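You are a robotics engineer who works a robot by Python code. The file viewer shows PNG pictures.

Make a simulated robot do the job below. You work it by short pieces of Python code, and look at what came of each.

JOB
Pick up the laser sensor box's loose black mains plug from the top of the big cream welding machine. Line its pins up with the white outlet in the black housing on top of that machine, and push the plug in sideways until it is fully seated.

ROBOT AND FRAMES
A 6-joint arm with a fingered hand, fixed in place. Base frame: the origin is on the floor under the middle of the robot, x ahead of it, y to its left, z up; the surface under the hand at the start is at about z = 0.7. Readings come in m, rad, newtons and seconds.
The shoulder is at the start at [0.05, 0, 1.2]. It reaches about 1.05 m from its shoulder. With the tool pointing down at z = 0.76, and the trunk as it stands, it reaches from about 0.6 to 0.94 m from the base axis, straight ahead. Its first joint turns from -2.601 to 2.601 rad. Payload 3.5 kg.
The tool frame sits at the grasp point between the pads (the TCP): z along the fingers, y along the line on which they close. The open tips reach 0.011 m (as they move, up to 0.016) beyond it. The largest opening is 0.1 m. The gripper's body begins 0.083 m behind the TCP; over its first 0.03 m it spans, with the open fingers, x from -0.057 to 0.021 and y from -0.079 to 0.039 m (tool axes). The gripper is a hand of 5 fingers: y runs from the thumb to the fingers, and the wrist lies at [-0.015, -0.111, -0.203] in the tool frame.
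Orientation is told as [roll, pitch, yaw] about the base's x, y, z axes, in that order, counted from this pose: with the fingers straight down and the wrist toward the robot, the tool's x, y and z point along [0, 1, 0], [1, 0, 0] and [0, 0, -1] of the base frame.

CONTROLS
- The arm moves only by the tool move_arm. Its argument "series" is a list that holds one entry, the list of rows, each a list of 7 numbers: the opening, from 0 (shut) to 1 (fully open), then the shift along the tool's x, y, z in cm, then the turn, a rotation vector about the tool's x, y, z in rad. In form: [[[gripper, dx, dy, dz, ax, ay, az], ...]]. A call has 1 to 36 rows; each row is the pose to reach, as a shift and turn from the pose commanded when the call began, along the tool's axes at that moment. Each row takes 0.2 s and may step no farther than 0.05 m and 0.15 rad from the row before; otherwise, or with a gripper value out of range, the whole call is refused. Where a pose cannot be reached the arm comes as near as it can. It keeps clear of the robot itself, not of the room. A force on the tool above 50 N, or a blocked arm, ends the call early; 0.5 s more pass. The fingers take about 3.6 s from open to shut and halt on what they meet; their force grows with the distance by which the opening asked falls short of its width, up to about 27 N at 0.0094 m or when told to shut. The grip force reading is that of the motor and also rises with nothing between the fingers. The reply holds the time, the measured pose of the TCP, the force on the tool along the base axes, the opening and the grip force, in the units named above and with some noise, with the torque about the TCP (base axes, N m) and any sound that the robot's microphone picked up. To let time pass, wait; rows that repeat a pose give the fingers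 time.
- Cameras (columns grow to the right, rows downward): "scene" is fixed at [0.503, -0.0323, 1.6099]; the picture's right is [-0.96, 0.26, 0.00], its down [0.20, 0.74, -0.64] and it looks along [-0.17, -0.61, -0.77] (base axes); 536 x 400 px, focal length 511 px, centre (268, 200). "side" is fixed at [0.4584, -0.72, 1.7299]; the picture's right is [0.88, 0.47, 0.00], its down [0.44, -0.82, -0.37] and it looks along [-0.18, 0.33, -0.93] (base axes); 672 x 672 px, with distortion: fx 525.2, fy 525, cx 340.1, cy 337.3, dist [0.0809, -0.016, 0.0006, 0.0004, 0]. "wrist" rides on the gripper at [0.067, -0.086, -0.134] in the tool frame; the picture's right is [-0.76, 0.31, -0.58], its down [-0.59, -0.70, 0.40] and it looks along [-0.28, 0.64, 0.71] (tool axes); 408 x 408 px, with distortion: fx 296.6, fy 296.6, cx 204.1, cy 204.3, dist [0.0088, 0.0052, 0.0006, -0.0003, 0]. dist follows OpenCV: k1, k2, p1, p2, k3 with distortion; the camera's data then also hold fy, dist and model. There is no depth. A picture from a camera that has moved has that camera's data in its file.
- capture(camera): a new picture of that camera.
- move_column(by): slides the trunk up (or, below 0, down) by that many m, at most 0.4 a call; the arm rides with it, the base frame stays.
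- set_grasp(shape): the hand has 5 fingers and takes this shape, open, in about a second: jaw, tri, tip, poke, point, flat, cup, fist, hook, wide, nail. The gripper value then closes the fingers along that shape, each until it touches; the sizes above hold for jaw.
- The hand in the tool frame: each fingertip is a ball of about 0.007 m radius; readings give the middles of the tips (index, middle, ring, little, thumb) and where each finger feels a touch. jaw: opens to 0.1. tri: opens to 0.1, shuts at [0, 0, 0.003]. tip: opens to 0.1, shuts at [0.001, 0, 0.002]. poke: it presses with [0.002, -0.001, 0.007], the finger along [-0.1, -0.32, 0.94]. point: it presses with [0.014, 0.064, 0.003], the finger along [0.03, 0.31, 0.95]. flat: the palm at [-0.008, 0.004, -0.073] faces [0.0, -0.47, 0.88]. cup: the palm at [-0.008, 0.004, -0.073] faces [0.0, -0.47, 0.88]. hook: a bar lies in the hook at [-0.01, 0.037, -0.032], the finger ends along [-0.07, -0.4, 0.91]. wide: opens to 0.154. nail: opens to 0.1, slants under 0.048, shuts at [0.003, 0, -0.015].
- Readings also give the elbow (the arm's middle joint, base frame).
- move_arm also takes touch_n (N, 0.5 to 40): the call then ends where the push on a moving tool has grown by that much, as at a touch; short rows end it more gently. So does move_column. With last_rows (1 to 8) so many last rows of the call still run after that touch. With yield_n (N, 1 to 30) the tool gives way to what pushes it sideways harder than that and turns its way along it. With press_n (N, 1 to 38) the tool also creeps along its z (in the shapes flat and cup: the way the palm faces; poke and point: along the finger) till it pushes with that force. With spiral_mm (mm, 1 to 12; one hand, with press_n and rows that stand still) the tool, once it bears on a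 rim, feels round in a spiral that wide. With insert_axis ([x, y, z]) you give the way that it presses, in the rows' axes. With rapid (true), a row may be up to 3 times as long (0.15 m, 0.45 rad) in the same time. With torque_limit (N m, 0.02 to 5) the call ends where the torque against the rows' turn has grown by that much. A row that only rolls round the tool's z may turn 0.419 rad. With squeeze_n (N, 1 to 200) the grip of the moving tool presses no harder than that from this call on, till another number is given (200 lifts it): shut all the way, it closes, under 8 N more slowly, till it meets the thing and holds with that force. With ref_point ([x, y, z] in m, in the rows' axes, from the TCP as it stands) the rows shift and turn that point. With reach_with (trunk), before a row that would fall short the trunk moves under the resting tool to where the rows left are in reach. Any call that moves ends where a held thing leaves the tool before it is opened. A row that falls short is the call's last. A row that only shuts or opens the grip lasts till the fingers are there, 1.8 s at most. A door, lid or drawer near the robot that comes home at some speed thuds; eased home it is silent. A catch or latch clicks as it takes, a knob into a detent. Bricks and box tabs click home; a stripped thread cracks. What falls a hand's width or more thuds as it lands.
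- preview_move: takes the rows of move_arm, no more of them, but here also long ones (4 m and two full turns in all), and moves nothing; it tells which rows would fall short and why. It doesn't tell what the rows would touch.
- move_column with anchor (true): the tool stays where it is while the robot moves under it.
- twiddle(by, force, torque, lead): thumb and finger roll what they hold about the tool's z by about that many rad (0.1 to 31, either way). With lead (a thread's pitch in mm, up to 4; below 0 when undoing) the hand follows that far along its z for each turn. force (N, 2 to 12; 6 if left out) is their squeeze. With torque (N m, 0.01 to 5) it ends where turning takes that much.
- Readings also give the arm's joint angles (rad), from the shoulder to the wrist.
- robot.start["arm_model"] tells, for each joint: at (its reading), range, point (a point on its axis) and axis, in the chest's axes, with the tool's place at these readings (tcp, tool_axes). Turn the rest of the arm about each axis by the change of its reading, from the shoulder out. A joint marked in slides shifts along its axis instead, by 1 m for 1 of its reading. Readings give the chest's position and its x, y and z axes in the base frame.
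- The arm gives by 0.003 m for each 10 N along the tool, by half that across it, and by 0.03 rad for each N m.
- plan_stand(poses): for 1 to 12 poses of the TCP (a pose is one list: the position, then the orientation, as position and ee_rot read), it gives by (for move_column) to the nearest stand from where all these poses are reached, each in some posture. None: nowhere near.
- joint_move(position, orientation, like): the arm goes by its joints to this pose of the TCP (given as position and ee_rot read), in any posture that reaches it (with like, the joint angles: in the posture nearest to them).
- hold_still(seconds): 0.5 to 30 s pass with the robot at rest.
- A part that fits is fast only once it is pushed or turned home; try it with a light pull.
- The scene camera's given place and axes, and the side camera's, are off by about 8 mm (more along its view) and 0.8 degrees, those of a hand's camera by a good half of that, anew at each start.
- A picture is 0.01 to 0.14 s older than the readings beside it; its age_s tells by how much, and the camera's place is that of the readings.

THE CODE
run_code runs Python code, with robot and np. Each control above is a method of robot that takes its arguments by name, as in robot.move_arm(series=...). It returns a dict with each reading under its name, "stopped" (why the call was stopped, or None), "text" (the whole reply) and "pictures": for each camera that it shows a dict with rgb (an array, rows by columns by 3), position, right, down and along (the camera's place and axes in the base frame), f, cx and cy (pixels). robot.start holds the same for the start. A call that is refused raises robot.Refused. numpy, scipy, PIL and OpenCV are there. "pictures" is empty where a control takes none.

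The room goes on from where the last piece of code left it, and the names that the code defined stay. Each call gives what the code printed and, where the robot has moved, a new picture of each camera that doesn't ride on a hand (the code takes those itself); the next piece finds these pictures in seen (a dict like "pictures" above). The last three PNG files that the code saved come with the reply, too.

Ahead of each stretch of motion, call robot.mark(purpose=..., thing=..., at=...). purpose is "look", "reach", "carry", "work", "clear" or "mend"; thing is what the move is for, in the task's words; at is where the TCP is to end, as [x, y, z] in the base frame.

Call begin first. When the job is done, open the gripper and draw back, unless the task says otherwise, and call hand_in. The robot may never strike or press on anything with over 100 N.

Request:
begin()

```text
The code runs in /workdir/runs/start0.
clock: 0.0
position: [0.0893, -0.7395, 1.0494]
ee_rot: [0.001, 0.0, 0.0]
contact_force: [-0.5, 0.5, 0.1]
torque: [-0.01, 0.01, 0.04]
gripper_width: 0.0999
finger_force: 0.1
shape: jaw
fingertips: [[0.006, 0.0554, 0.0001], [-0.0106, 0.0568, 0.0033], [-0.0281, 0.0571, 0.0001], [-0.0425, 0.0527, -0.0216], [0.0002, -0.0578, 0.0026]]
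joint angles: [1.665, 1.642, 0.0, 0.278, 0.648, -1.684, -1.602]
elbow: [-0.011, -0.65, 1.2441]
trunk travel left (down, up): [-0.695, 0.015]
chest position: [-0.0015, -0.0011, 1.1993]
chest axes: [[1.0, -0.0002, 0.0007], [0.0002, 1.0, 0.0011], [-0.0007, -0.0011, 1.0]]
at 0 s; pictures: scene, side
```

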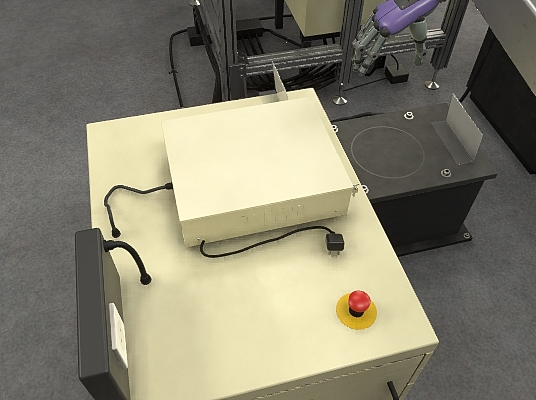

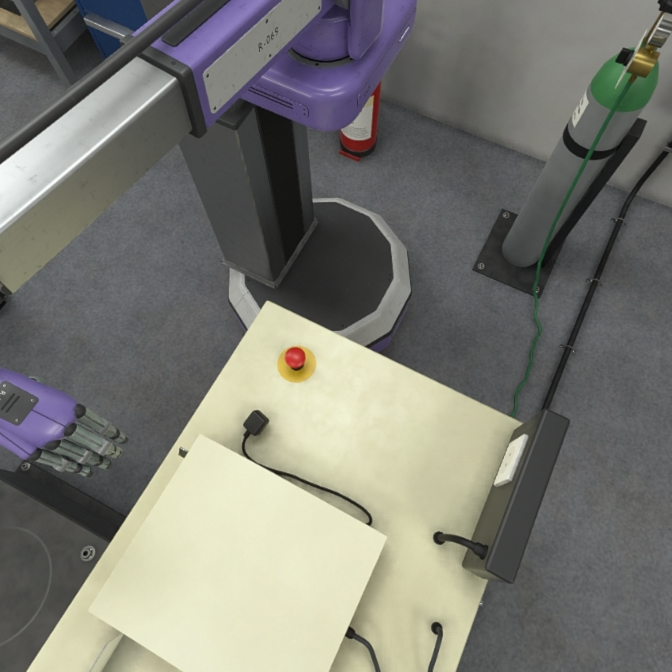

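```python
from PIL import Image
import cv2, json
S=robot.start
print({k:v for k,v in S.items() if k not in ('pictures','text')})
for k,p in S['pictures'].items(): print(k,{a:b for a,b in p.items() if a!='rgb'})
def crop(p,box,s,name):
    im=Image.fromarray(p['rgb'] if isinstance(p,dict) else p).crop(box); im=im.resize((im.width*s,im.height*s),Image.BICUBIC); im.save(name)
w=robot.capture(camera='wrist'); print(w['text'])
pw=w['pictures']['wrist']; print({a:b for a,b in pw.items() if a!='rgb'})
crop(pw,(0,0,408,408),2,'w.png')
crop(S['pictures']['scene'],(300,210,380,280),11,'a.png')
crop(S['pictures']['side'],(220,390,300,460),11,'b.png')
```

```text
{'stopped': None, 'clock': 0.0, 'position': [0.0893, -0.7395, 1.0494], 'ee_rot': [0.001, 0.0, 0.0], 'contact_force': [-0.5, 0.5, 0.1], 'torque': [-0.01, 0.01, 0.04], 'gripper_width': 0.0999, 'finger_force': 0.1, 'shape': 'jaw', 'fingertips': [[0.006, 0.0554, 0.0001], [-0.0106, 0.0568, 0.0033], [-0.0281, 0.0571, 0.0001], [-0.0425, 0.0527, -0.0216], [0.0002, -0.0578, 0.0026]], 'joint angles': [1.665, 1.642, 0.0, 0.278, 0.648, -1.684, -1.602], 'elbow': [-0.011, -0.65, 1.2441], 'trunk travel left (down, up)': [-0.695, 0.015], 'chest position': [-0.0015, -0.0011, 1.1993], 'chest axes': [[1.0, -0.0002, 0.0007], [0.0002, 1.0, 0.0011], [-0.0007, -0.0011, 1.0]], 'arm_model': {'at': [1.66452, 1.64166, 0.0, 0.27768, 0.64734, -1.68354, -1.60291], 'range': [[-2.56563, 2.56563], [0.66323, 2.40855], [0.0, 0.0], [0.0, 0.33161], [-2.86234, 2.86234], [-2.00713, 2.00713], [-3.00197, 3.00197]], 'point': [[0.0507, 0.0012, -0.1297], [0.0508, 0.0014, 0.0003], [0.0172, -0.3561, 0.0262], [-0.0106, -0.6518, 0.0476], [-0.0106, -0.6518, 0.0476], [-0.0199, -0.7511, 0.0548], [0.0192, -0.7511, 0.0028]], 'axis': [[-0.0007, -0.0011, -1.0], [-0.9956, 0.0936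, 0.0006], [0.0, 0.0, 0.0], [-0.0933, -0.993, 0.0719], [-0.0933, -0.993, 0.0719], [-0.7986, 0.0315, -0.601], [0.6013, -0.0011, -0.799]], 'slides': [False, False, False, True, False, False, False], 'tcp': [0.0912, -0.7363, -0.1483], 'tool_axes': [[0.0002, 1.0, -0.0012], [1.0, -0.0002, -0.0006], [-0.0006, -0.0012, -1.0]]}}
scene {'position': array([ 0.503 , -0.0323,  1.6099]), 'right': array([-0.9643,  0.2648,  0.    ]), 'down': array([ 0.2044,  0.7443, -0.6358]), 'along': array([-0.1684, -0.6131, -0.7719]), 'f': 511.2, 'cx': 268.0, 'cy': 200.0, 'age_s': 0.076}
wrist {'position': array([ 0.0048, -0.6722,  1.1852]), 'right': array([ 0.3064, -0.7574,  0.5766]), 'down': array([-0.7026, -0.5887, -0.3998]), 'along': array([ 0.6422, -0.2826, -0.7125]), 'f': 296.6, 'cx': 204.1, 'cy': 204.3, 'fy': 296.6, 'dist': array([ 0.0088,  0.0052,  0.0006, -0.0003,  0.    ]), 'model': 'radial', 'age_s': 0.028}
side {'position': array([ 0.4584, -0.72  ,  1.7299]), 'right': array([0.8811, 0.473 , 0.    ]), 'down': array([ 0.4393, -0.8184, -0.3705]), 'along': array([-0.1752,  0.3265, -0.9288]), 'f': 525.2, 'cx': 340.1, 'cy': 337.3, 'fy': 525.0, 'dist': array([ 0.0809, -0.016 ,  0.0006,  0.0004,  0.    ]), 'model': 'radial', 'age_s': 0.088}
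taken
{'position': array([ 0.0048, -0.6722,  1.1852]), 'right': array([ 0.3064, -0.7574,  0.5766]), 'down': array([-0.7026, -0.5887, -0.3998]), 'along': array([ 0.6422, -0.2826, -0.7125]), 'f': 296.6, 'cx': 204.1, 'cy': 204.3, 'fy': 296.6, 'dist': array([ 0.0088,  0.0052,  0.0006, -0.0003,  0.    ]), 'model': 'radial', 'age_s': 0.028}
at 0 s; pictures: w.png, a.png, b.png
```

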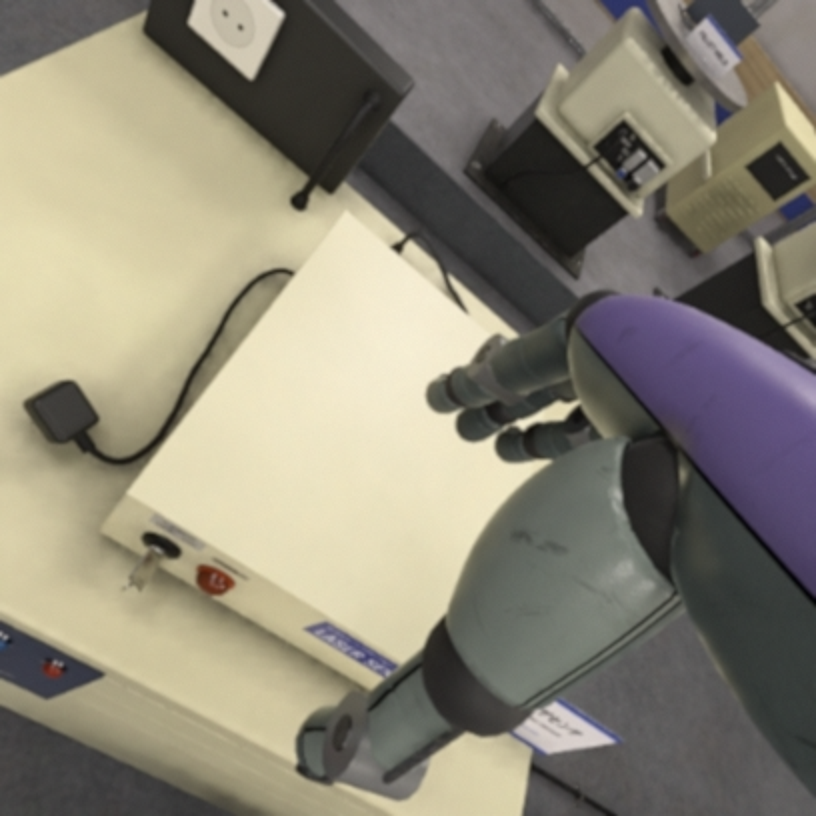

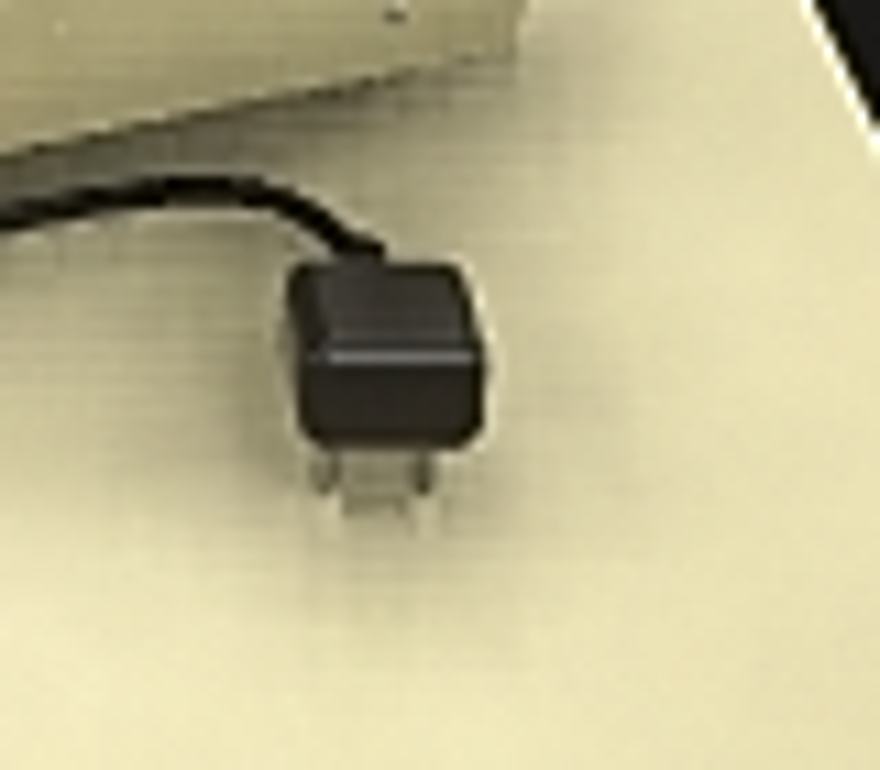

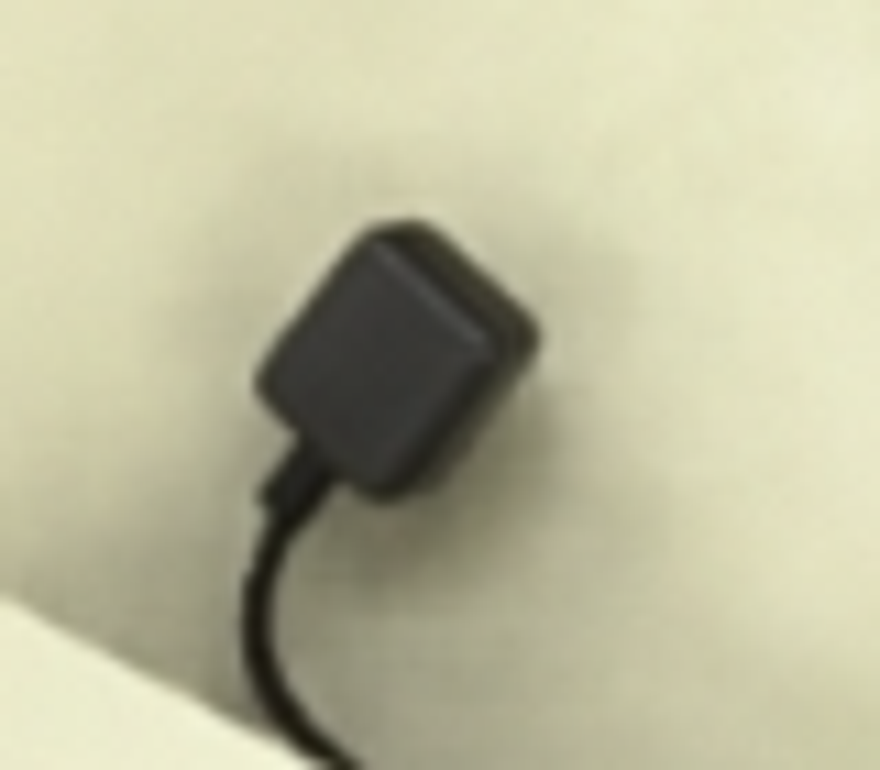

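```python
def cap(cam,n=8):
    ps=[robot.capture(camera=cam)['pictures'][cam] for _ in range(n)]
    p=dict(ps[-1]); p['f32']=np.mean([q['rgb'].astype(np.float32) for q in ps],0); p['rgb']=np.clip(p['f32']+.5,0,255).astype(np.uint8)
    for k in ('position','right','down','along'): p[k]=np.mean([q[k] for q in ps],0)
    return p
P0={c:cap(c,12) for c in ('scene','side','wrist')}
def crop(p,box,s,name=None,gamma=1.0,grid=0):
    a=p['f32'] if 'f32' in p else p['rgb'].astype(np.float32)
    a=a[box[1]:box[3],box[0]:box[2]]
    a=cv2.resize(a,None,fx=s,fy=s,interpolation=cv2.INTER_CUBIC)
    a=(np.clip(a/255,0,1)**gamma*255).astype(np.uint8).copy()
    if grid:
        for x in range((box[0]//grid+1)*grid,box[2],grid):
            X=int((x-box[0]+.5)*s); cv2.line(a,(X,0),(X,8),(255,0,0),1); cv2.putText(a,str(x),(X-12,20),0,.4,(255,0,0),1)
        for y in range((box[1]//grid+1)*grid,box[3],grid):
            Y=int((y-box[1]+.5)*s); cv2.line(a,(0,Y),(8,Y),(255,0,0),1); cv2.putText(a,str(y),(10,Y+4),0,.4,(255,0,0),1)
    if name: Image.fromarray(a).save(name)
    return a
crop(P0['scene'],(315,222,360,267),20,'a.png',.55,5)
crop(P0['side'],(233,402,278,447),20,'b.png',.55,5)
crop(P0['wrist'],(0,180,60,240),15,'w.png',.55,5);
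```

```text
at 0 s; pictures: a.png, b.png, w.png
```

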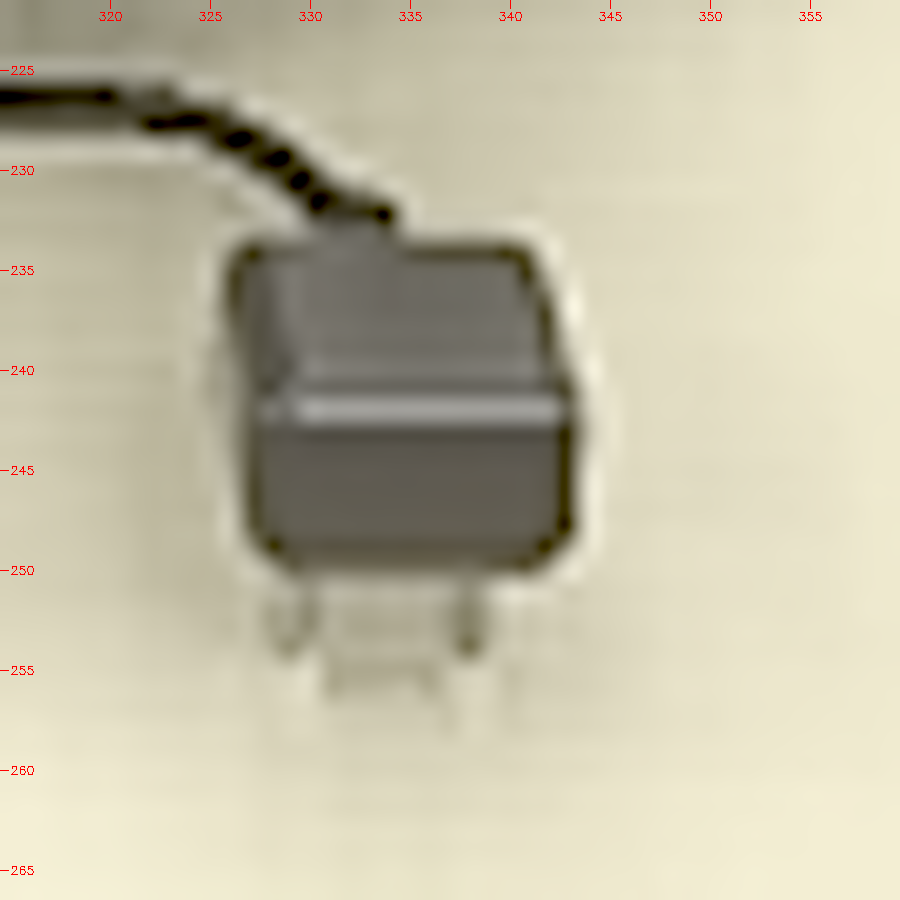

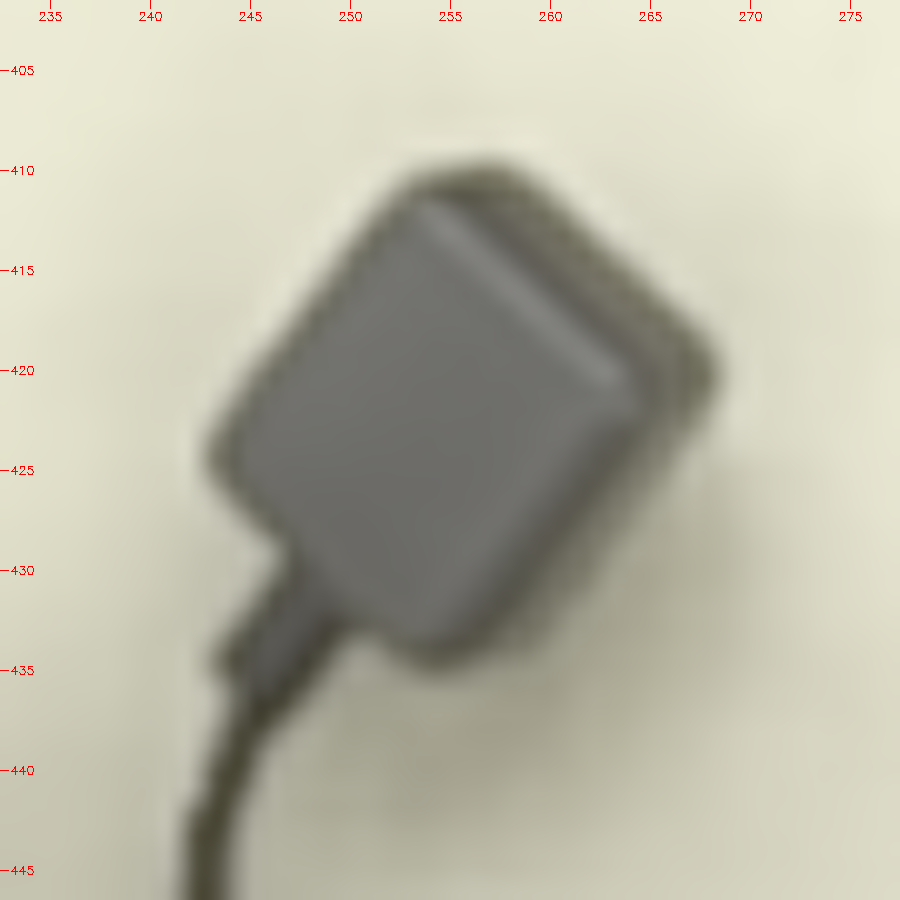

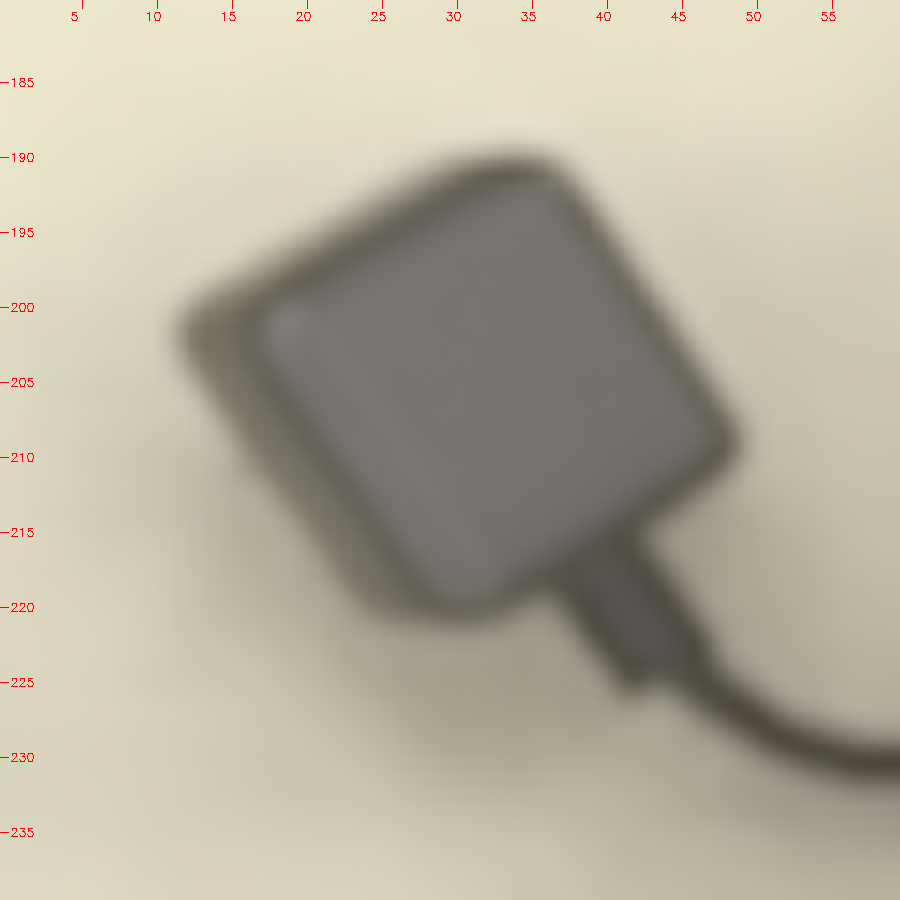

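```python
crop(P0['scene'],(60,220,180,400),6,'a.png',.8,10)
crop(P0['side'],(455,400,585,595),5,'b.png',.8,10)
crop(P0['wrist'],(65,0,215,115),7,'w.png',.8,10);
```

```text
at 0 s; pictures: a.png, b.png, w.png
```

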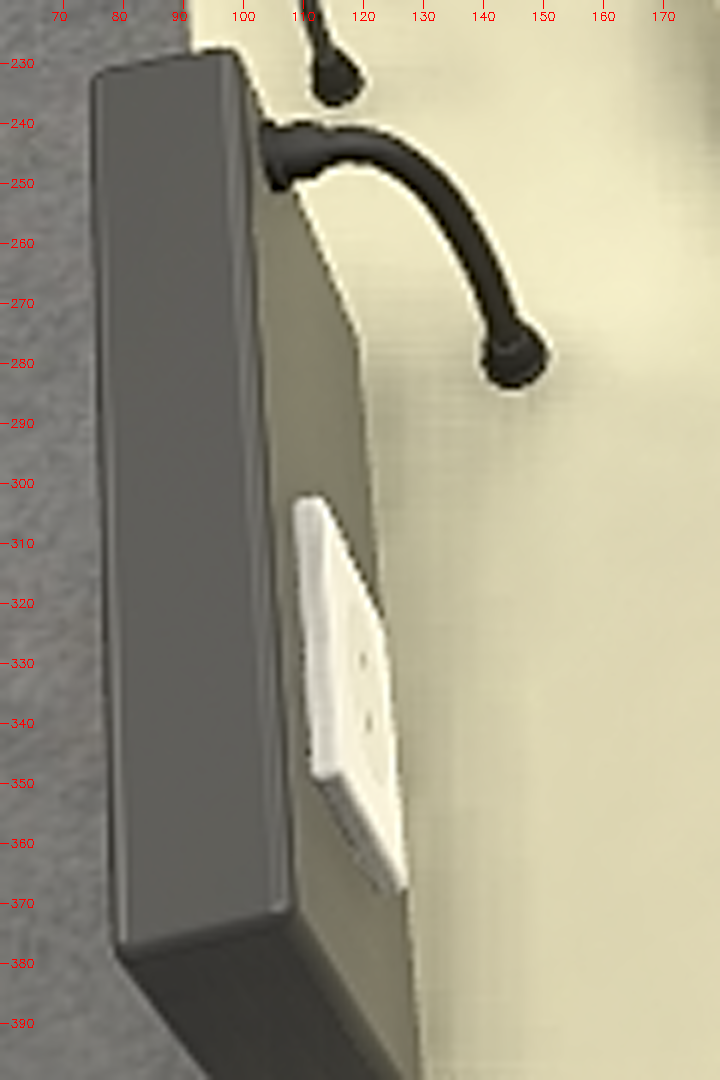

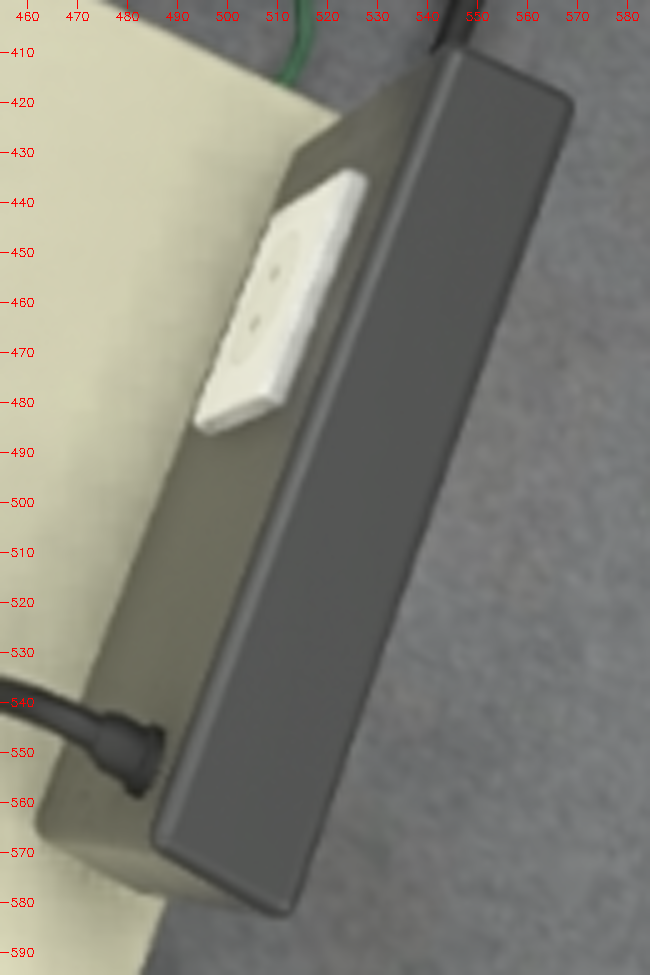

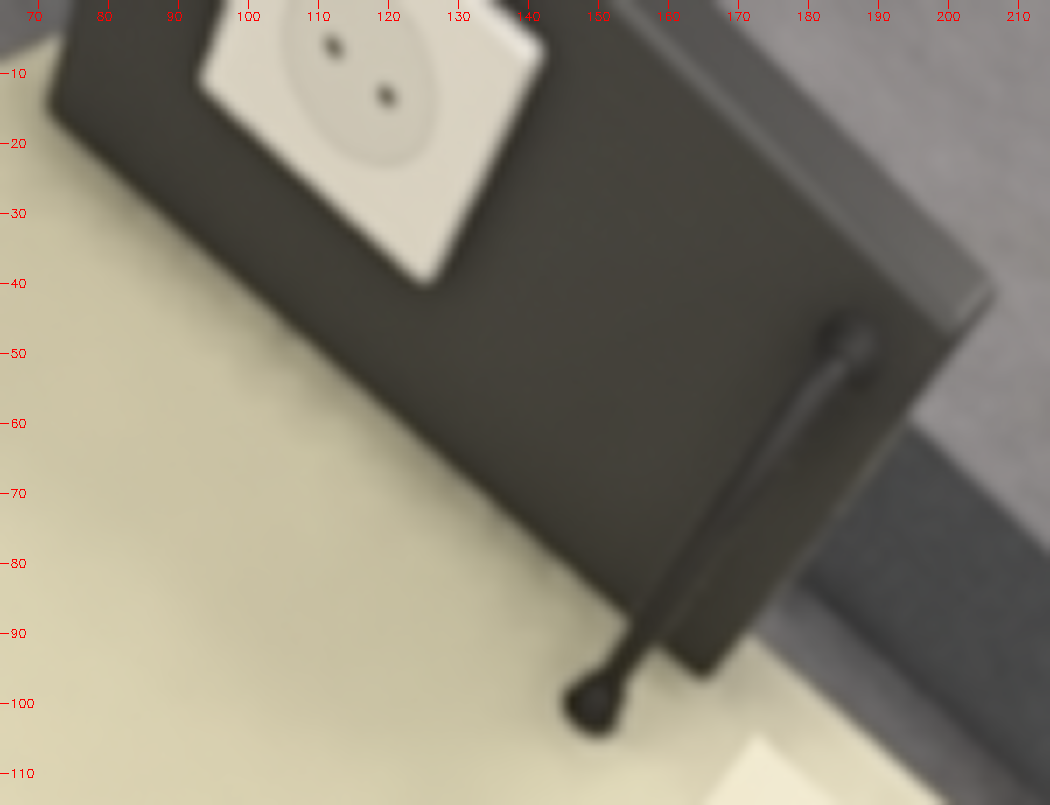

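```python
def mosaic(p,pts,name,r=10,s=14,gamma=.8,cols=4):
    tiles=[]
    a=np.pad(p['f32'],((r,r+1),(r,r+1),(0,0)))
    for (x,y) in pts:
        t=cv2.resize(a[y:y+2*r+1,x:x+2*r+1],None,fx=s,fy=s,interpolation=cv2.INTER_CUBIC)
        lo,hi=np.percentile(t,.5),np.percentile(t,99.5)
        t=(np.clip((t-lo)/(hi-lo),0,1)**gamma*255).astype(np.uint8).copy()
        c=int((r+.5)*s)
        for k in range(-r,r+1,5):
            for l in range(-r,r+1,5): cv2.circle(t,(c+k*s,c+l*s),1 if (k or l) else 2,(255,0,0),-1)
        cv2.putText(t,f'{x},{y}',(3,14),0,.5,(0,0,255),1); t[-1]=255;t[:,-1]=255
        tiles.append(t)
    while len(tiles)%cols: tiles.append(np.zeros_like(tiles[0]))
    Image.fromarray(np.vstack([np.hstack(tiles[i:i+cols]) for i in range(0,len(tiles),cols)])).save(name)
mosaic(P0['scene'],[(162,121),(179,221),(354,187),(310,98),(439,342),(87,124),(313,88),(185,247),(347,215),(359,299),(120,334),(145,279)],'a.png')
mosaic(P0['side'],[(386,537),(200,435),(89,610),(267,301),(295,356),(507,459),(439,538),(437,628)],'b.png')
mosaic(P0['wrist'],[(173,105),(63,247),(51,265),(116,10),(150,100),(125,40),(93,11),(165,96)],'w.png')
```

```text
at 0 s; pictures: a.png, b.png, w.png
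```

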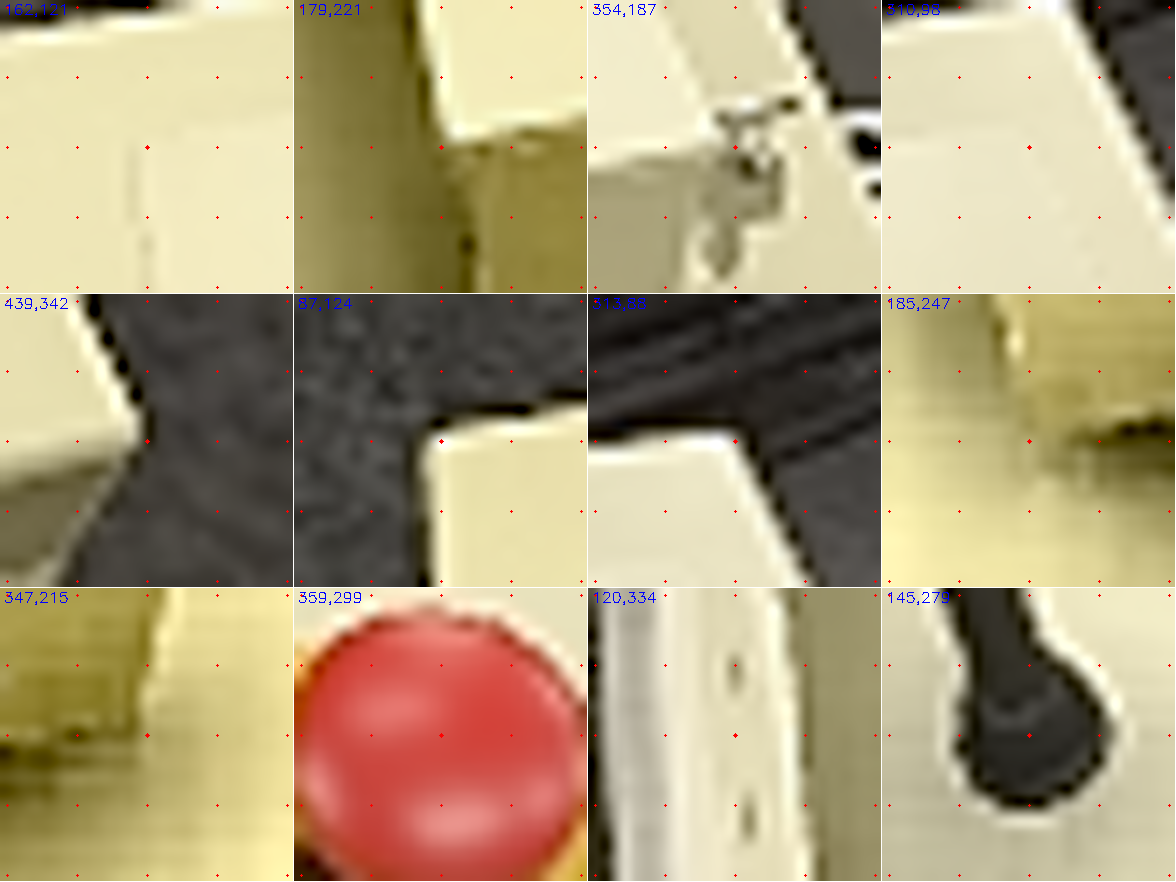

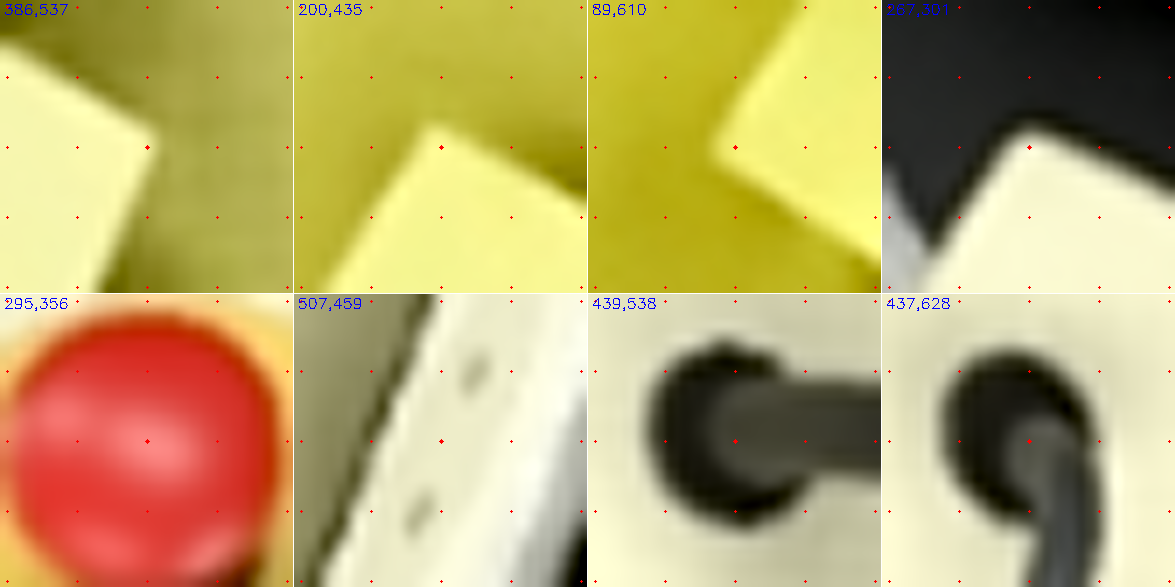

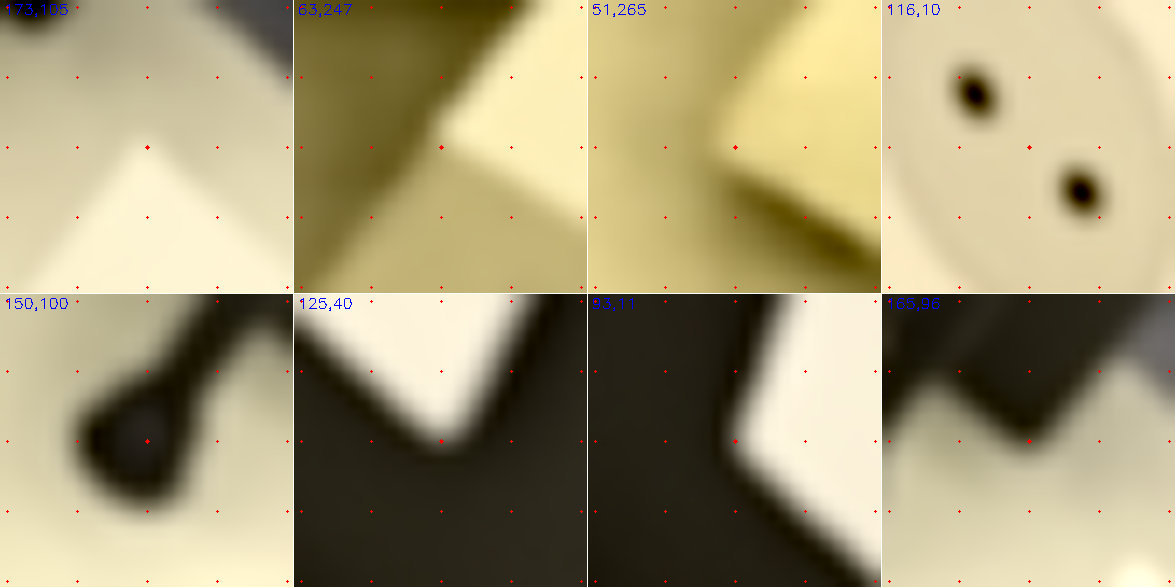

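```python
from scipy.spatial.transform import Rotation as Rot
from scipy.optimize import least_squares
np.set_printoptions(precision=4,suppress=True,linewidth=150)
R0=np.array([[0,1,0],[1,0,0],[0,0,-1.]]).T
def Rof(e): return Rot.from_euler('xyz',e).as_matrix()@R0
def eof(R): return Rot.from_matrix(R@R0.T).as_euler('xyz')
def camR(p):
    M=np.array([p['right'],p['down'],p['along']]).T; u,_,v=np.linalg.svd(M); return u@v
def proj(p,X,d=np.zeros(6)):
    X=np.atleast_2d(X); R=camR(p); C=p['position']+R@d[:3]; R=R@Rot.from_rotvec(d[3:]).as_matrix()
    c=(X-C)@R; x=c[:,0]/c[:,2]; y=c[:,1]/c[:,2]
    if 'dist' in p:
        k1,k2,p1,p2,k3=p['dist']; r2=x*x+y*y; g=1+k1*r2+k2*r2**2+k3*r2**3
        x,y=x*g+2*p1*x*y+p2*(r2+2*x*x), y*g+p1*(r2+2*y*y)+2*p2*x*y
    return np.c_[p['f']*x+p['cx']-.5,p.get('fy',p['f'])*y+p['cy']-.5]
def ray(p,uv,d=np.zeros(6)):
    K=np.array([[p['f'],0,p['cx']-.5],[0,p.get('fy',p['f']),p['cy']-.5],[0,0,1]])
    n=cv2.undistortPoints(np.array([[uv]],float),K,np.array(p.get('dist',np.zeros(5)),float))[0,0]
    R=camR(p); C=p['position']+R@d[:3]; R=R@Rot.from_rotvec(d[3:]).as_matrix()
    v=R@np.r_[n,1]; return C,v/np.linalg.norm(v)
def tri(rs):
    A=sum(np.eye(3)-np.outer(v,v) for C,v in rs); b=sum((np.eye(3)-np.outer(v,v))@C for C,v in rs); return np.linalg.solve(A,b)
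V={'scene':P0['scene'],'side':P0['side'],'w0':P0['wrist']}
OBS={'boxA':{'scene':(179.5,221.2),'side':(387,536.2),'w0':(173,104)},
'boxB':{'scene':(352.8,186.6),'side':(199.2,432.9),'w0':(62,246.2)},
'boxC':{'scene':(310,96.3),'side':(87,610.7)},
'mach':{'scene':(438.6,341),'side':(266.6,299.2)},
'estop':{'scene':(358.8,300.3),'side':(294.8,357)},
'h1':{'scene':(120.9,340.2),'side':(509.4,454.1),'w0':(112.1,6.2)},
'h2':{'scene':(120,329.4),'side':(505.4,464.2),'w0':(119.7,13.2)},
'grom':{'scene':(145.2,278.9),'side':(438.7,537.6),'w0':(149.2,100.1)},
'grom2':{'scene':(115.6,232.7),'side':(436,627.3)},
'pl_bl':{'scene':(127,368),'side':(508.8,442.7),'w0':(92.3,11.6)},
'pl_br':{'scene':(123.3,323),'side':(493.2,484.7),'w0':(125.4,41.3)},
}
for k,o in OBS.items():
    X=tri([ray(V[c],uv) for c,uv in o.items()]); print(k,X,[ (proj(V[c],X)[0]-uv).round(1) for c,uv in o.items()])
tips0=np.array(S['fingertips'])@Rof(S['ee_rot']).T+S['position']
def over(p,box,s,pts,name,gamma=.8,lines=[]):
    a=crop(p,box,s,None,gamma,10)
    f=lambda u:(int(round((u[0]-box[0]+.5)*s)),int(round((u[1]-box[1]+.5)*s)))
    for u in pts: cv2.circle(a,f(u),2,(255,0,0),-1)
    for u,v in lines: cv2.line(a,f(u),f(v),(0,255,0),1)
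    Image.fromarray(a).save(name)
over(V['scene'],(340,10,440,90),10,proj(V['scene'],tips0),'a.png')
over(V['side'],(40,400,140,490),10,proj(V['side'],tips0),'b.png')
over(V['w0'],(130,150,330,408),4,proj(V['w0'],tips0),'w.png')
for c in V: print(proj(V[c],tips0))
```

```text
boxA [ 0.5138 -0.6704  0.8006] [array([-2.5, -0.6]), array([-3.2,  1.2]), array([-2.6, -1.5])]
boxB [ 0.148  -0.6704  0.796 ] [array([-3.2, -1.3]), array([-0.7, -0.7]), array([-5.2,  1.1])]
boxC [ 0.1422 -0.9778  0.7878] [array([-3.4,  1. ]), array([-4.5, -3.4])]
mach [ 0.0739 -0.3465  0.6745] [array([ 0.1, -0. ]), array([0.1, 0.1])]
estop [ 0.2072 -0.4473  0.7212] [array([-0.8,  0.2]), array([-0.6, -0.5])]
h1 [ 0.6464 -0.4509  0.7913] [array([-0.7,  0.2]), array([-1.7,  3.2]), array([-2.4, -2.8])]
h2 [ 0.6461 -0.4705  0.7918] [array([-0.7,  0.4]), array([-1.9,  3.2]), array([-2.1, -2.7])]
grom [ 0.6048 -0.6223  0.6956] [array([-1.5, -0.1]), array([-2.5,  1.7]), array([-1.8, -1.5])]
grom2 [ 0.653  -0.7474  0.7072] [array([-2. ,  0.1]), array([-2.2, -1.5])]
pl_bl [ 0.6473 -0.4186  0.7478] [array([-0.1,  0.4]), array([-1.2,  2.9]), array([-1.9, -2.4])]
pl_br [ 0.6474 -0.504   0.7486] [array([-1.1,  0.8]), array([-2.9,  3.4]), array([-2. , -2.9])]
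[[356.018   67.2739]
 [351.7025  63.5527]
 [348.3007  56.6166]
 [349.1497  41.6472]
 [411.7914  56.7477]]
[[118.6486 434.8307]
 [112.2792 447.4431]
 [102.5232 459.6719]
 [ 84.2204 466.0928]
 [ 45.0565 399.0842]]
[[219.5041 192.3475]
 [234.5144 206.8739]
 [255.081  219.0221]
 [291.4272 224.4266]
 [157.5692 372.073 ]]
at 0 s; pictures: a.png, b.png, w.png
```

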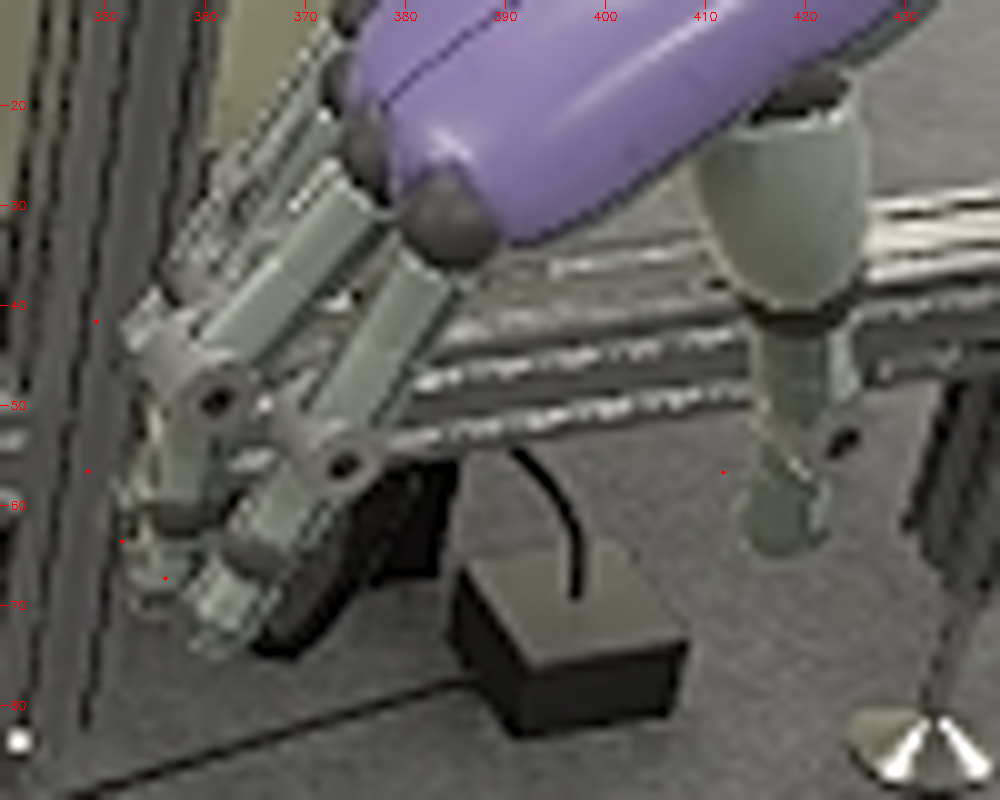

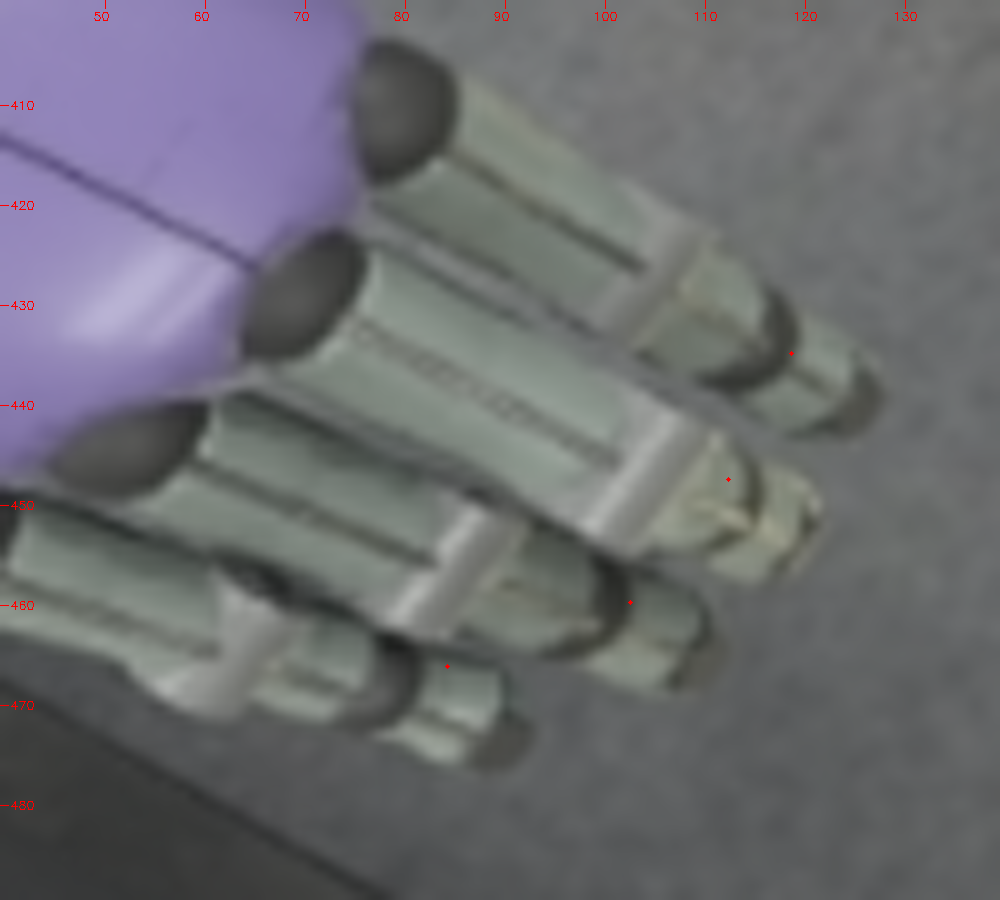

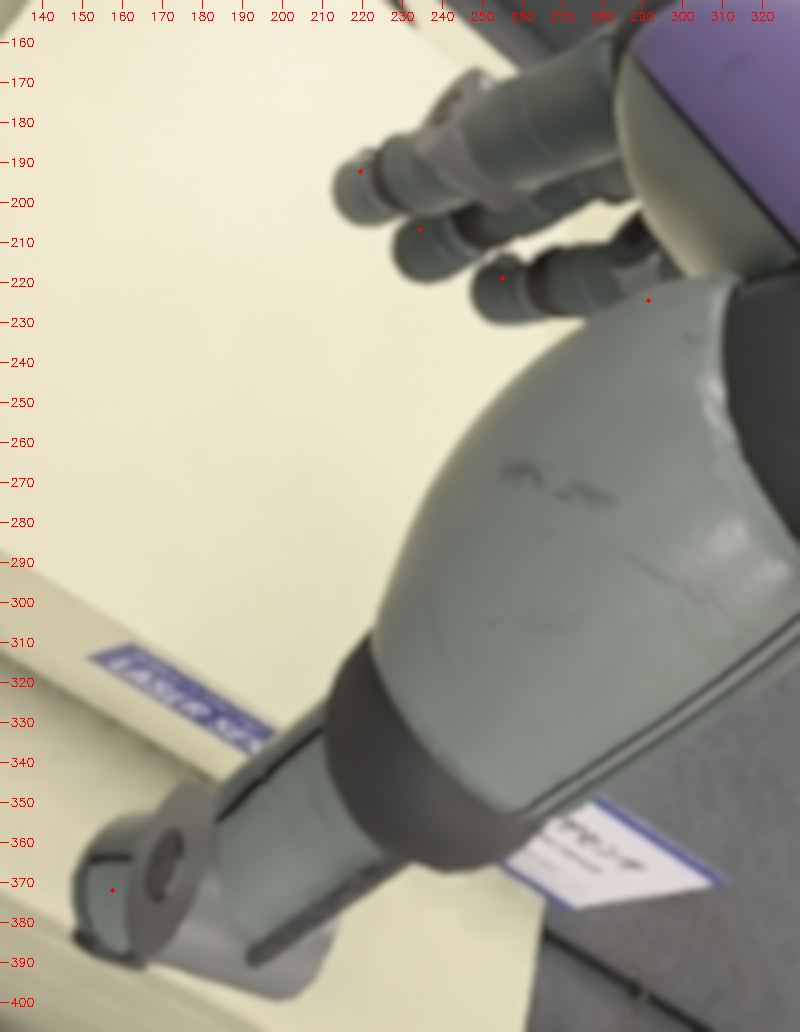

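```python
FIX=[('scene',tips0[0],(361.5,71.5),1.),('scene',tips0[4],(417.7,61.3),1.),('side',tips0[0],(123.3,439.2),1.),('side',tips0[2],(107.8,464.5),1.),('side',tips0[3],(88.8,472.4),1.),
('w0',tips0[0],(221.5,196.8),1.2),('w0',tips0[1],(236.2,211.5),1.2),('w0',tips0[2],(255.7,222.3),1.2)]
EXTRA=lambda X:[]
def BA(verbose=True):
    names=list(OBS); wv=[k for k in V if k[0]=='w']
    def unpack(x):
        D={}
        for k in V:
            D[k]=x[0:6] if k.startswith('scene') else x[6:12] if k.startswith('side') else x[12:18]+x[18+6*wv.index(k):24+6*wv.index(k)]
        n=18+6*len(wv); return D,{k:x[n+3*i:n+3*i+3] for i,k in enumerate(names)}
    def res(x):
        D,X=unpack(x); r=[]
        r+=list(x[:12]/np.tile([.005,.005,.008,.009,.009,.009],2)); r+=list(x[12:18]/[.003,.003,.004,.005,.005,.005])
        r+=list(x[18:18+6*len(wv)]/np.tile([.0004]*3+[.001]*3,len(wv)))
        for k,o in OBS.items():
            for c,uv in o.items(): r+=list((proj(V[c],X[k],D[c])[0]-uv[:2])/(uv[2] if len(uv)>2 else .25 if k[0]=='h' else .6))
        for c,Xf,uv,s in FIX: r+=list((proj(V[c],Xf,D[c])[0]-uv)/s)
        r+=[(X['boxA'][2]-X['boxB'][2])/.001,(X['boxC'][2]-X['boxB'][2])/.001,(X['h1'][2]-X['h2'][2])/.0003,(X['pl_bl'][2]-X['pl_br'][2])/.001]
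        r+=EXTRA(X)
        return np.array(r)
    x0=np.r_[np.zeros(18+6*len(wv)),np.concatenate([tri([ray(V[c],uv[:2]) for c,uv in OBS[k].items()]) for k in names])]
    s=least_squares(res,x0,x_scale=.01,loss='soft_l1',f_scale=2); D,X=unpack(s.x)
    sd=np.sqrt(np.diag(np.linalg.inv(s.jac.T@s.jac))); _,SD=unpack(sd)
    if verbose:
        print('cost',s.cost); print(s.x[:18].reshape(3,6))
        for k,o in OBS.items(): print(k,X[k],SD[k],{c:tuple((proj(V[c],X[k],D[c])[0]-uv[:2]).round(1).tolist()) for c,uv in o.items()})
        print([(c,(proj(V[c],Xf,D[c])[0]-uv).round(1).tolist()) for c,Xf,uv,s_ in FIX])
    D['wrist']=s.x[12:18]
    return D,X
D,X=BA()
PL={'topFL':{'scene':(342.5,241.5),'side':(253,411),'w0':(16.5,201)},
'topFR':{'scene':(329,241.5),'side':(264.5,421),'w0':(35.5,190)},
'topBL':{'scene':(341,233.8),'side':(242.8,424.5),'w0':(29.5,221.5)},
'topBR':{'scene':(328,233.8),'side':(254,434.8),'w0':(49,209.5)},
'relief':{'side':(244.7,436.3),'w0':(44.3,224.5)}}
for k,o in PL.items():
    Y=tri([ray(V[c],uv,D[c]) for c,uv in o.items()]); print(k,Y,[ (proj(V[c],Y,D[c])[0]-uv).round(1) for c,uv in o.items()])
```

```text
cost 13.504897609282636
[[-0.0017 -0.0013  0.0055  0.0057 -0.0026 -0.0154]
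 [-0.0058 -0.0038  0.0004 -0.0031  0.0034  0.0141]
 [-0.0014 -0.002  -0.0051  0.0039 -0.0008  0.0009]]
boxA [ 0.511  -0.6701  0.8077] [0.0027 0.0021 0.0025] {'scene': (-0.1, -0.7), 'side': (0.3, -0.1), 'w0': (-0.3, 0.1)}
boxB [ 0.1481 -0.6697  0.808 ] [0.0014 0.0013 0.0025] {'scene': (0.4, -0.1), 'side': (0.7, 0.2), 'w0': (0.0, 0.2)}
boxC [ 0.1464 -0.9719  0.808 ] [0.0017 0.0023 0.0027] {'scene': (0.0, 0.0), 'side': (-0.0, 0.0)}
mach [ 0.0805 -0.3528  0.6979] [0.0027 0.0029 0.0044] {'scene': (0.1, -0.0), 'side': (0.1, 0.1)}
estop [ 0.2092 -0.4516  0.7377] [0.0022 0.0025 0.0038] {'scene': (-0.1, 0.0), 'side': (-0.0, -0.0)}
h1 [ 0.6423 -0.4518  0.7978] [0.0036 0.0031 0.0029] {'scene': (-0.0, -0.1), 'side': (-0.0, 0.0), 'w0': (-0.1, -0.1)}
h2 [ 0.6422 -0.4713  0.7979] [0.0036 0.003  0.0029] {'scene': (0.0, 0.1), 'side': (-0.0, 0.1), 'w0': (0.1, 0.1)}
grom [ 0.6012 -0.6226  0.7024] [0.0034 0.0027 0.0038] {'scene': (-0.1, -0.2), 'side': (0.3, -0.4), 'w0': (0.1, 0.5)}
grom2 [ 0.6508 -0.7538  0.703 ] [0.0037 0.0029 0.0045] {'scene': (0.2, -0.0), 'side': (0.2, 0.1)}
pl_bl [ 0.643  -0.42    0.7552] [0.0038 0.0033 0.0033] {'scene': (0.2, 0.1), 'side': (0.1, -0.3), 'w0': (0.6, 0.1)}
pl_br [ 0.6434 -0.5047  0.7553] [0.0037 0.0031 0.0033] {'scene': (-0.2, 0.4), 'side': (-0.8, 0.4), 'w0': (0.0, -0.5)}
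[('scene', [-0.7, 0.1]), ('scene', [-0.7, 0.6]), ('side', [-0.7, 0.2]), ('side', [-0.9, -0.0]), ('side', [0.0, -1.1]), ('w0', [-0.2, -0.1]), ('w0', [-0.3, -0.7]), ('w0', [0.3, 0.3])]
topFL [ 0.1939 -0.5846  0.7433] [array([ 0.2, -0.1]), array([ 0.4, -0. ]), array([0.2, 0.2])]
topFR [ 0.2225 -0.5914  0.7441] [array([-0.4, -0.1]), array([-0.1, -0.2]), array([-0.4,  0.2])]
topBL [ 0.1852 -0.6138  0.7277] [array([-0. ,  0.1]), array([ 0. , -0.3]), array([0.5, 0.2])]
topBR [ 0.2143 -0.6212  0.7294] [array([-1.1, -0.4]), array([-0.2, -0.4]), array([-1.1,  0.3])]
relief [ 0.1976 -0.6305  0.7162] [array([ 0.1, -0.2]), array([0.3, 0.2])]
at 0 s; pictures: none, as the robot has not moved
```

```python
from scipy.spatial import ConvexHull
from scipy import ndimage as ndi
def contour(p,box,thr=None,s=8):
    g=p['f32'][box[1]:box[3],box[0]:box[2]].mean(2); G=cv2.resize(g,None,fx=s,fy=s,interpolation=cv2.INTER_CUBIC)
    m=(G<thr).astype(np.uint8); cs,_=cv2.findContours(m,cv2.RETR_EXTERNAL,cv2.CHAIN_APPROX_NONE); c=max(cs,key=cv2.contourArea)[:,0].astype(float)
    return (c+.5)/s-.5+box[:2]
sph=Rot.random(120,random_state=0).apply([0,0,1]); sph=np.r_[sph,np.eye(3),-np.eye(3)]
def plugR(yaw,tilt,roll=0):  # columns u (width), f (away from the cord), b (back = -pins)
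    return Rot.from_euler('ZXY',[yaw,tilt,roll]).as_matrix()
sg=np.array([[a,b,c] for a in(-1,1) for b in(-1,1) for c in(-1,1)])
def sd_hull(P,q):
    h=P[ConvexHull(P).vertices]; a=h; b=np.roll(h,-1,0); e=b-a
    t=np.clip(((q[:,None]-a)*e).sum(2)/(e*e).sum(1),0,1); d=np.linalg.norm(q[:,None]-a-t[...,None]*e,axis=2).min(1)
    w_=q[:,None]-a; ins=((e[:,0]*w_[...,1]-e[:,1]*w_[...,0])>0).all(1)
    return np.where(ins,-d,d)
def boxpts(c,R,h,r): return c+((sg*(h-r))[:,None]+r*sph[None]).reshape(-1,3)@R.T
for k,b in (('scene',(322,228,348,254)),('side',(238,405,273,440)),('w0',(5,184,55,226))): print(k,np.percentile(V[k]['f32'][b[1]:b[3],b[0]:b[2]].mean(2),[10,30,60,80]))
C={}
c=contour(V['scene'],(322,228,348,254),108); C['scene']=c[(c[:,1]>233)&~((c[:,1]<235)&(c[:,0]>328)&(c[:,0]<336))&(c[:,1]<250.3)][::4]
c=contour(V['side'],(238,405,273,440),112); C['side']=c[np.linalg.norm(c-[244,437],axis=1)>9.5][::4]
c=contour(V['w0'],(5,184,55,226),112); C['w0']=c[np.linalg.norm(c-[45,226],axis=1)>13][::4]
def rf(x):
    P=boxpts(x[:3],plugR(x[3],x[4],0),x[5:8],x[8]); r=[]
    for i,k in enumerate(C): r+=list(sd_hull(proj(V[k],P,D[k])+x[9+2*i:11+2*i],C[k]))
    return np.r_[r,x[9:]*1.]
s=least_squares(rf,np.r_[.205,-.598,.726,-.26,.45,.016,.017,.011,.003,np.zeros(6)],x_scale=np.r_[[.001]*3,.05,.05,[.001]*4,[1]*6]); xp=s.x; print(xp,np.std(s.fun))
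Rp=plugR(xp[3],xp[4]); cp=xp[:3]
def pluglines(p,d,c,R,h,r,off=0,L=.019):
    P=proj(p,boxpts(c,R,h,r),d); H=P[ConvexHull(P).vertices]; ls=list(zip(H,np.roll(H,-1,0)))
    for s_ in(-1,1): ls.append(proj(p,c+np.array([[s_*.0095,off,-h[2]],[s_*.0095,off,-h[2]-L]])@R.T,d))
    return ls
for k,b,s_,n in (('scene',(315,222,360,267),18,'a.png'),('side',(233,402,278,447),18,'b.png'),('w0',(0,180,60,240),14,'w.png')):
    over(V[k],b,s_,[],n,.6,pluglines(V[k],D[k],cp,Rp,xp[5:8],xp[8]))
print('lowest',boxpts(cp,Rp,xp[5:8],xp[8])[:,2].min(),'pin tip',cp+Rp@[0,0,-xp[7]-.019])
```

```text
scene [ 33.9306  50.     130.8056 160.1944]
side [ 50.5444  59.3278 158.2056 188.7278]
w0 [ 50.9417  60.4167 147.3889 179.1778]
[ 0.2068 -0.6029  0.722  -0.2257  0.632   0.0191  0.0238  0.0122  0.0084  1.4646 -0.2367 -0.2403 -0.3428 -0.8056 -0.3916] 0.6717956677303949
lowest 0.7015969785839523 pin tip [ 0.2109 -0.5849  0.6968]
at 0 s; pictures: a.png, b.png, w.png
```

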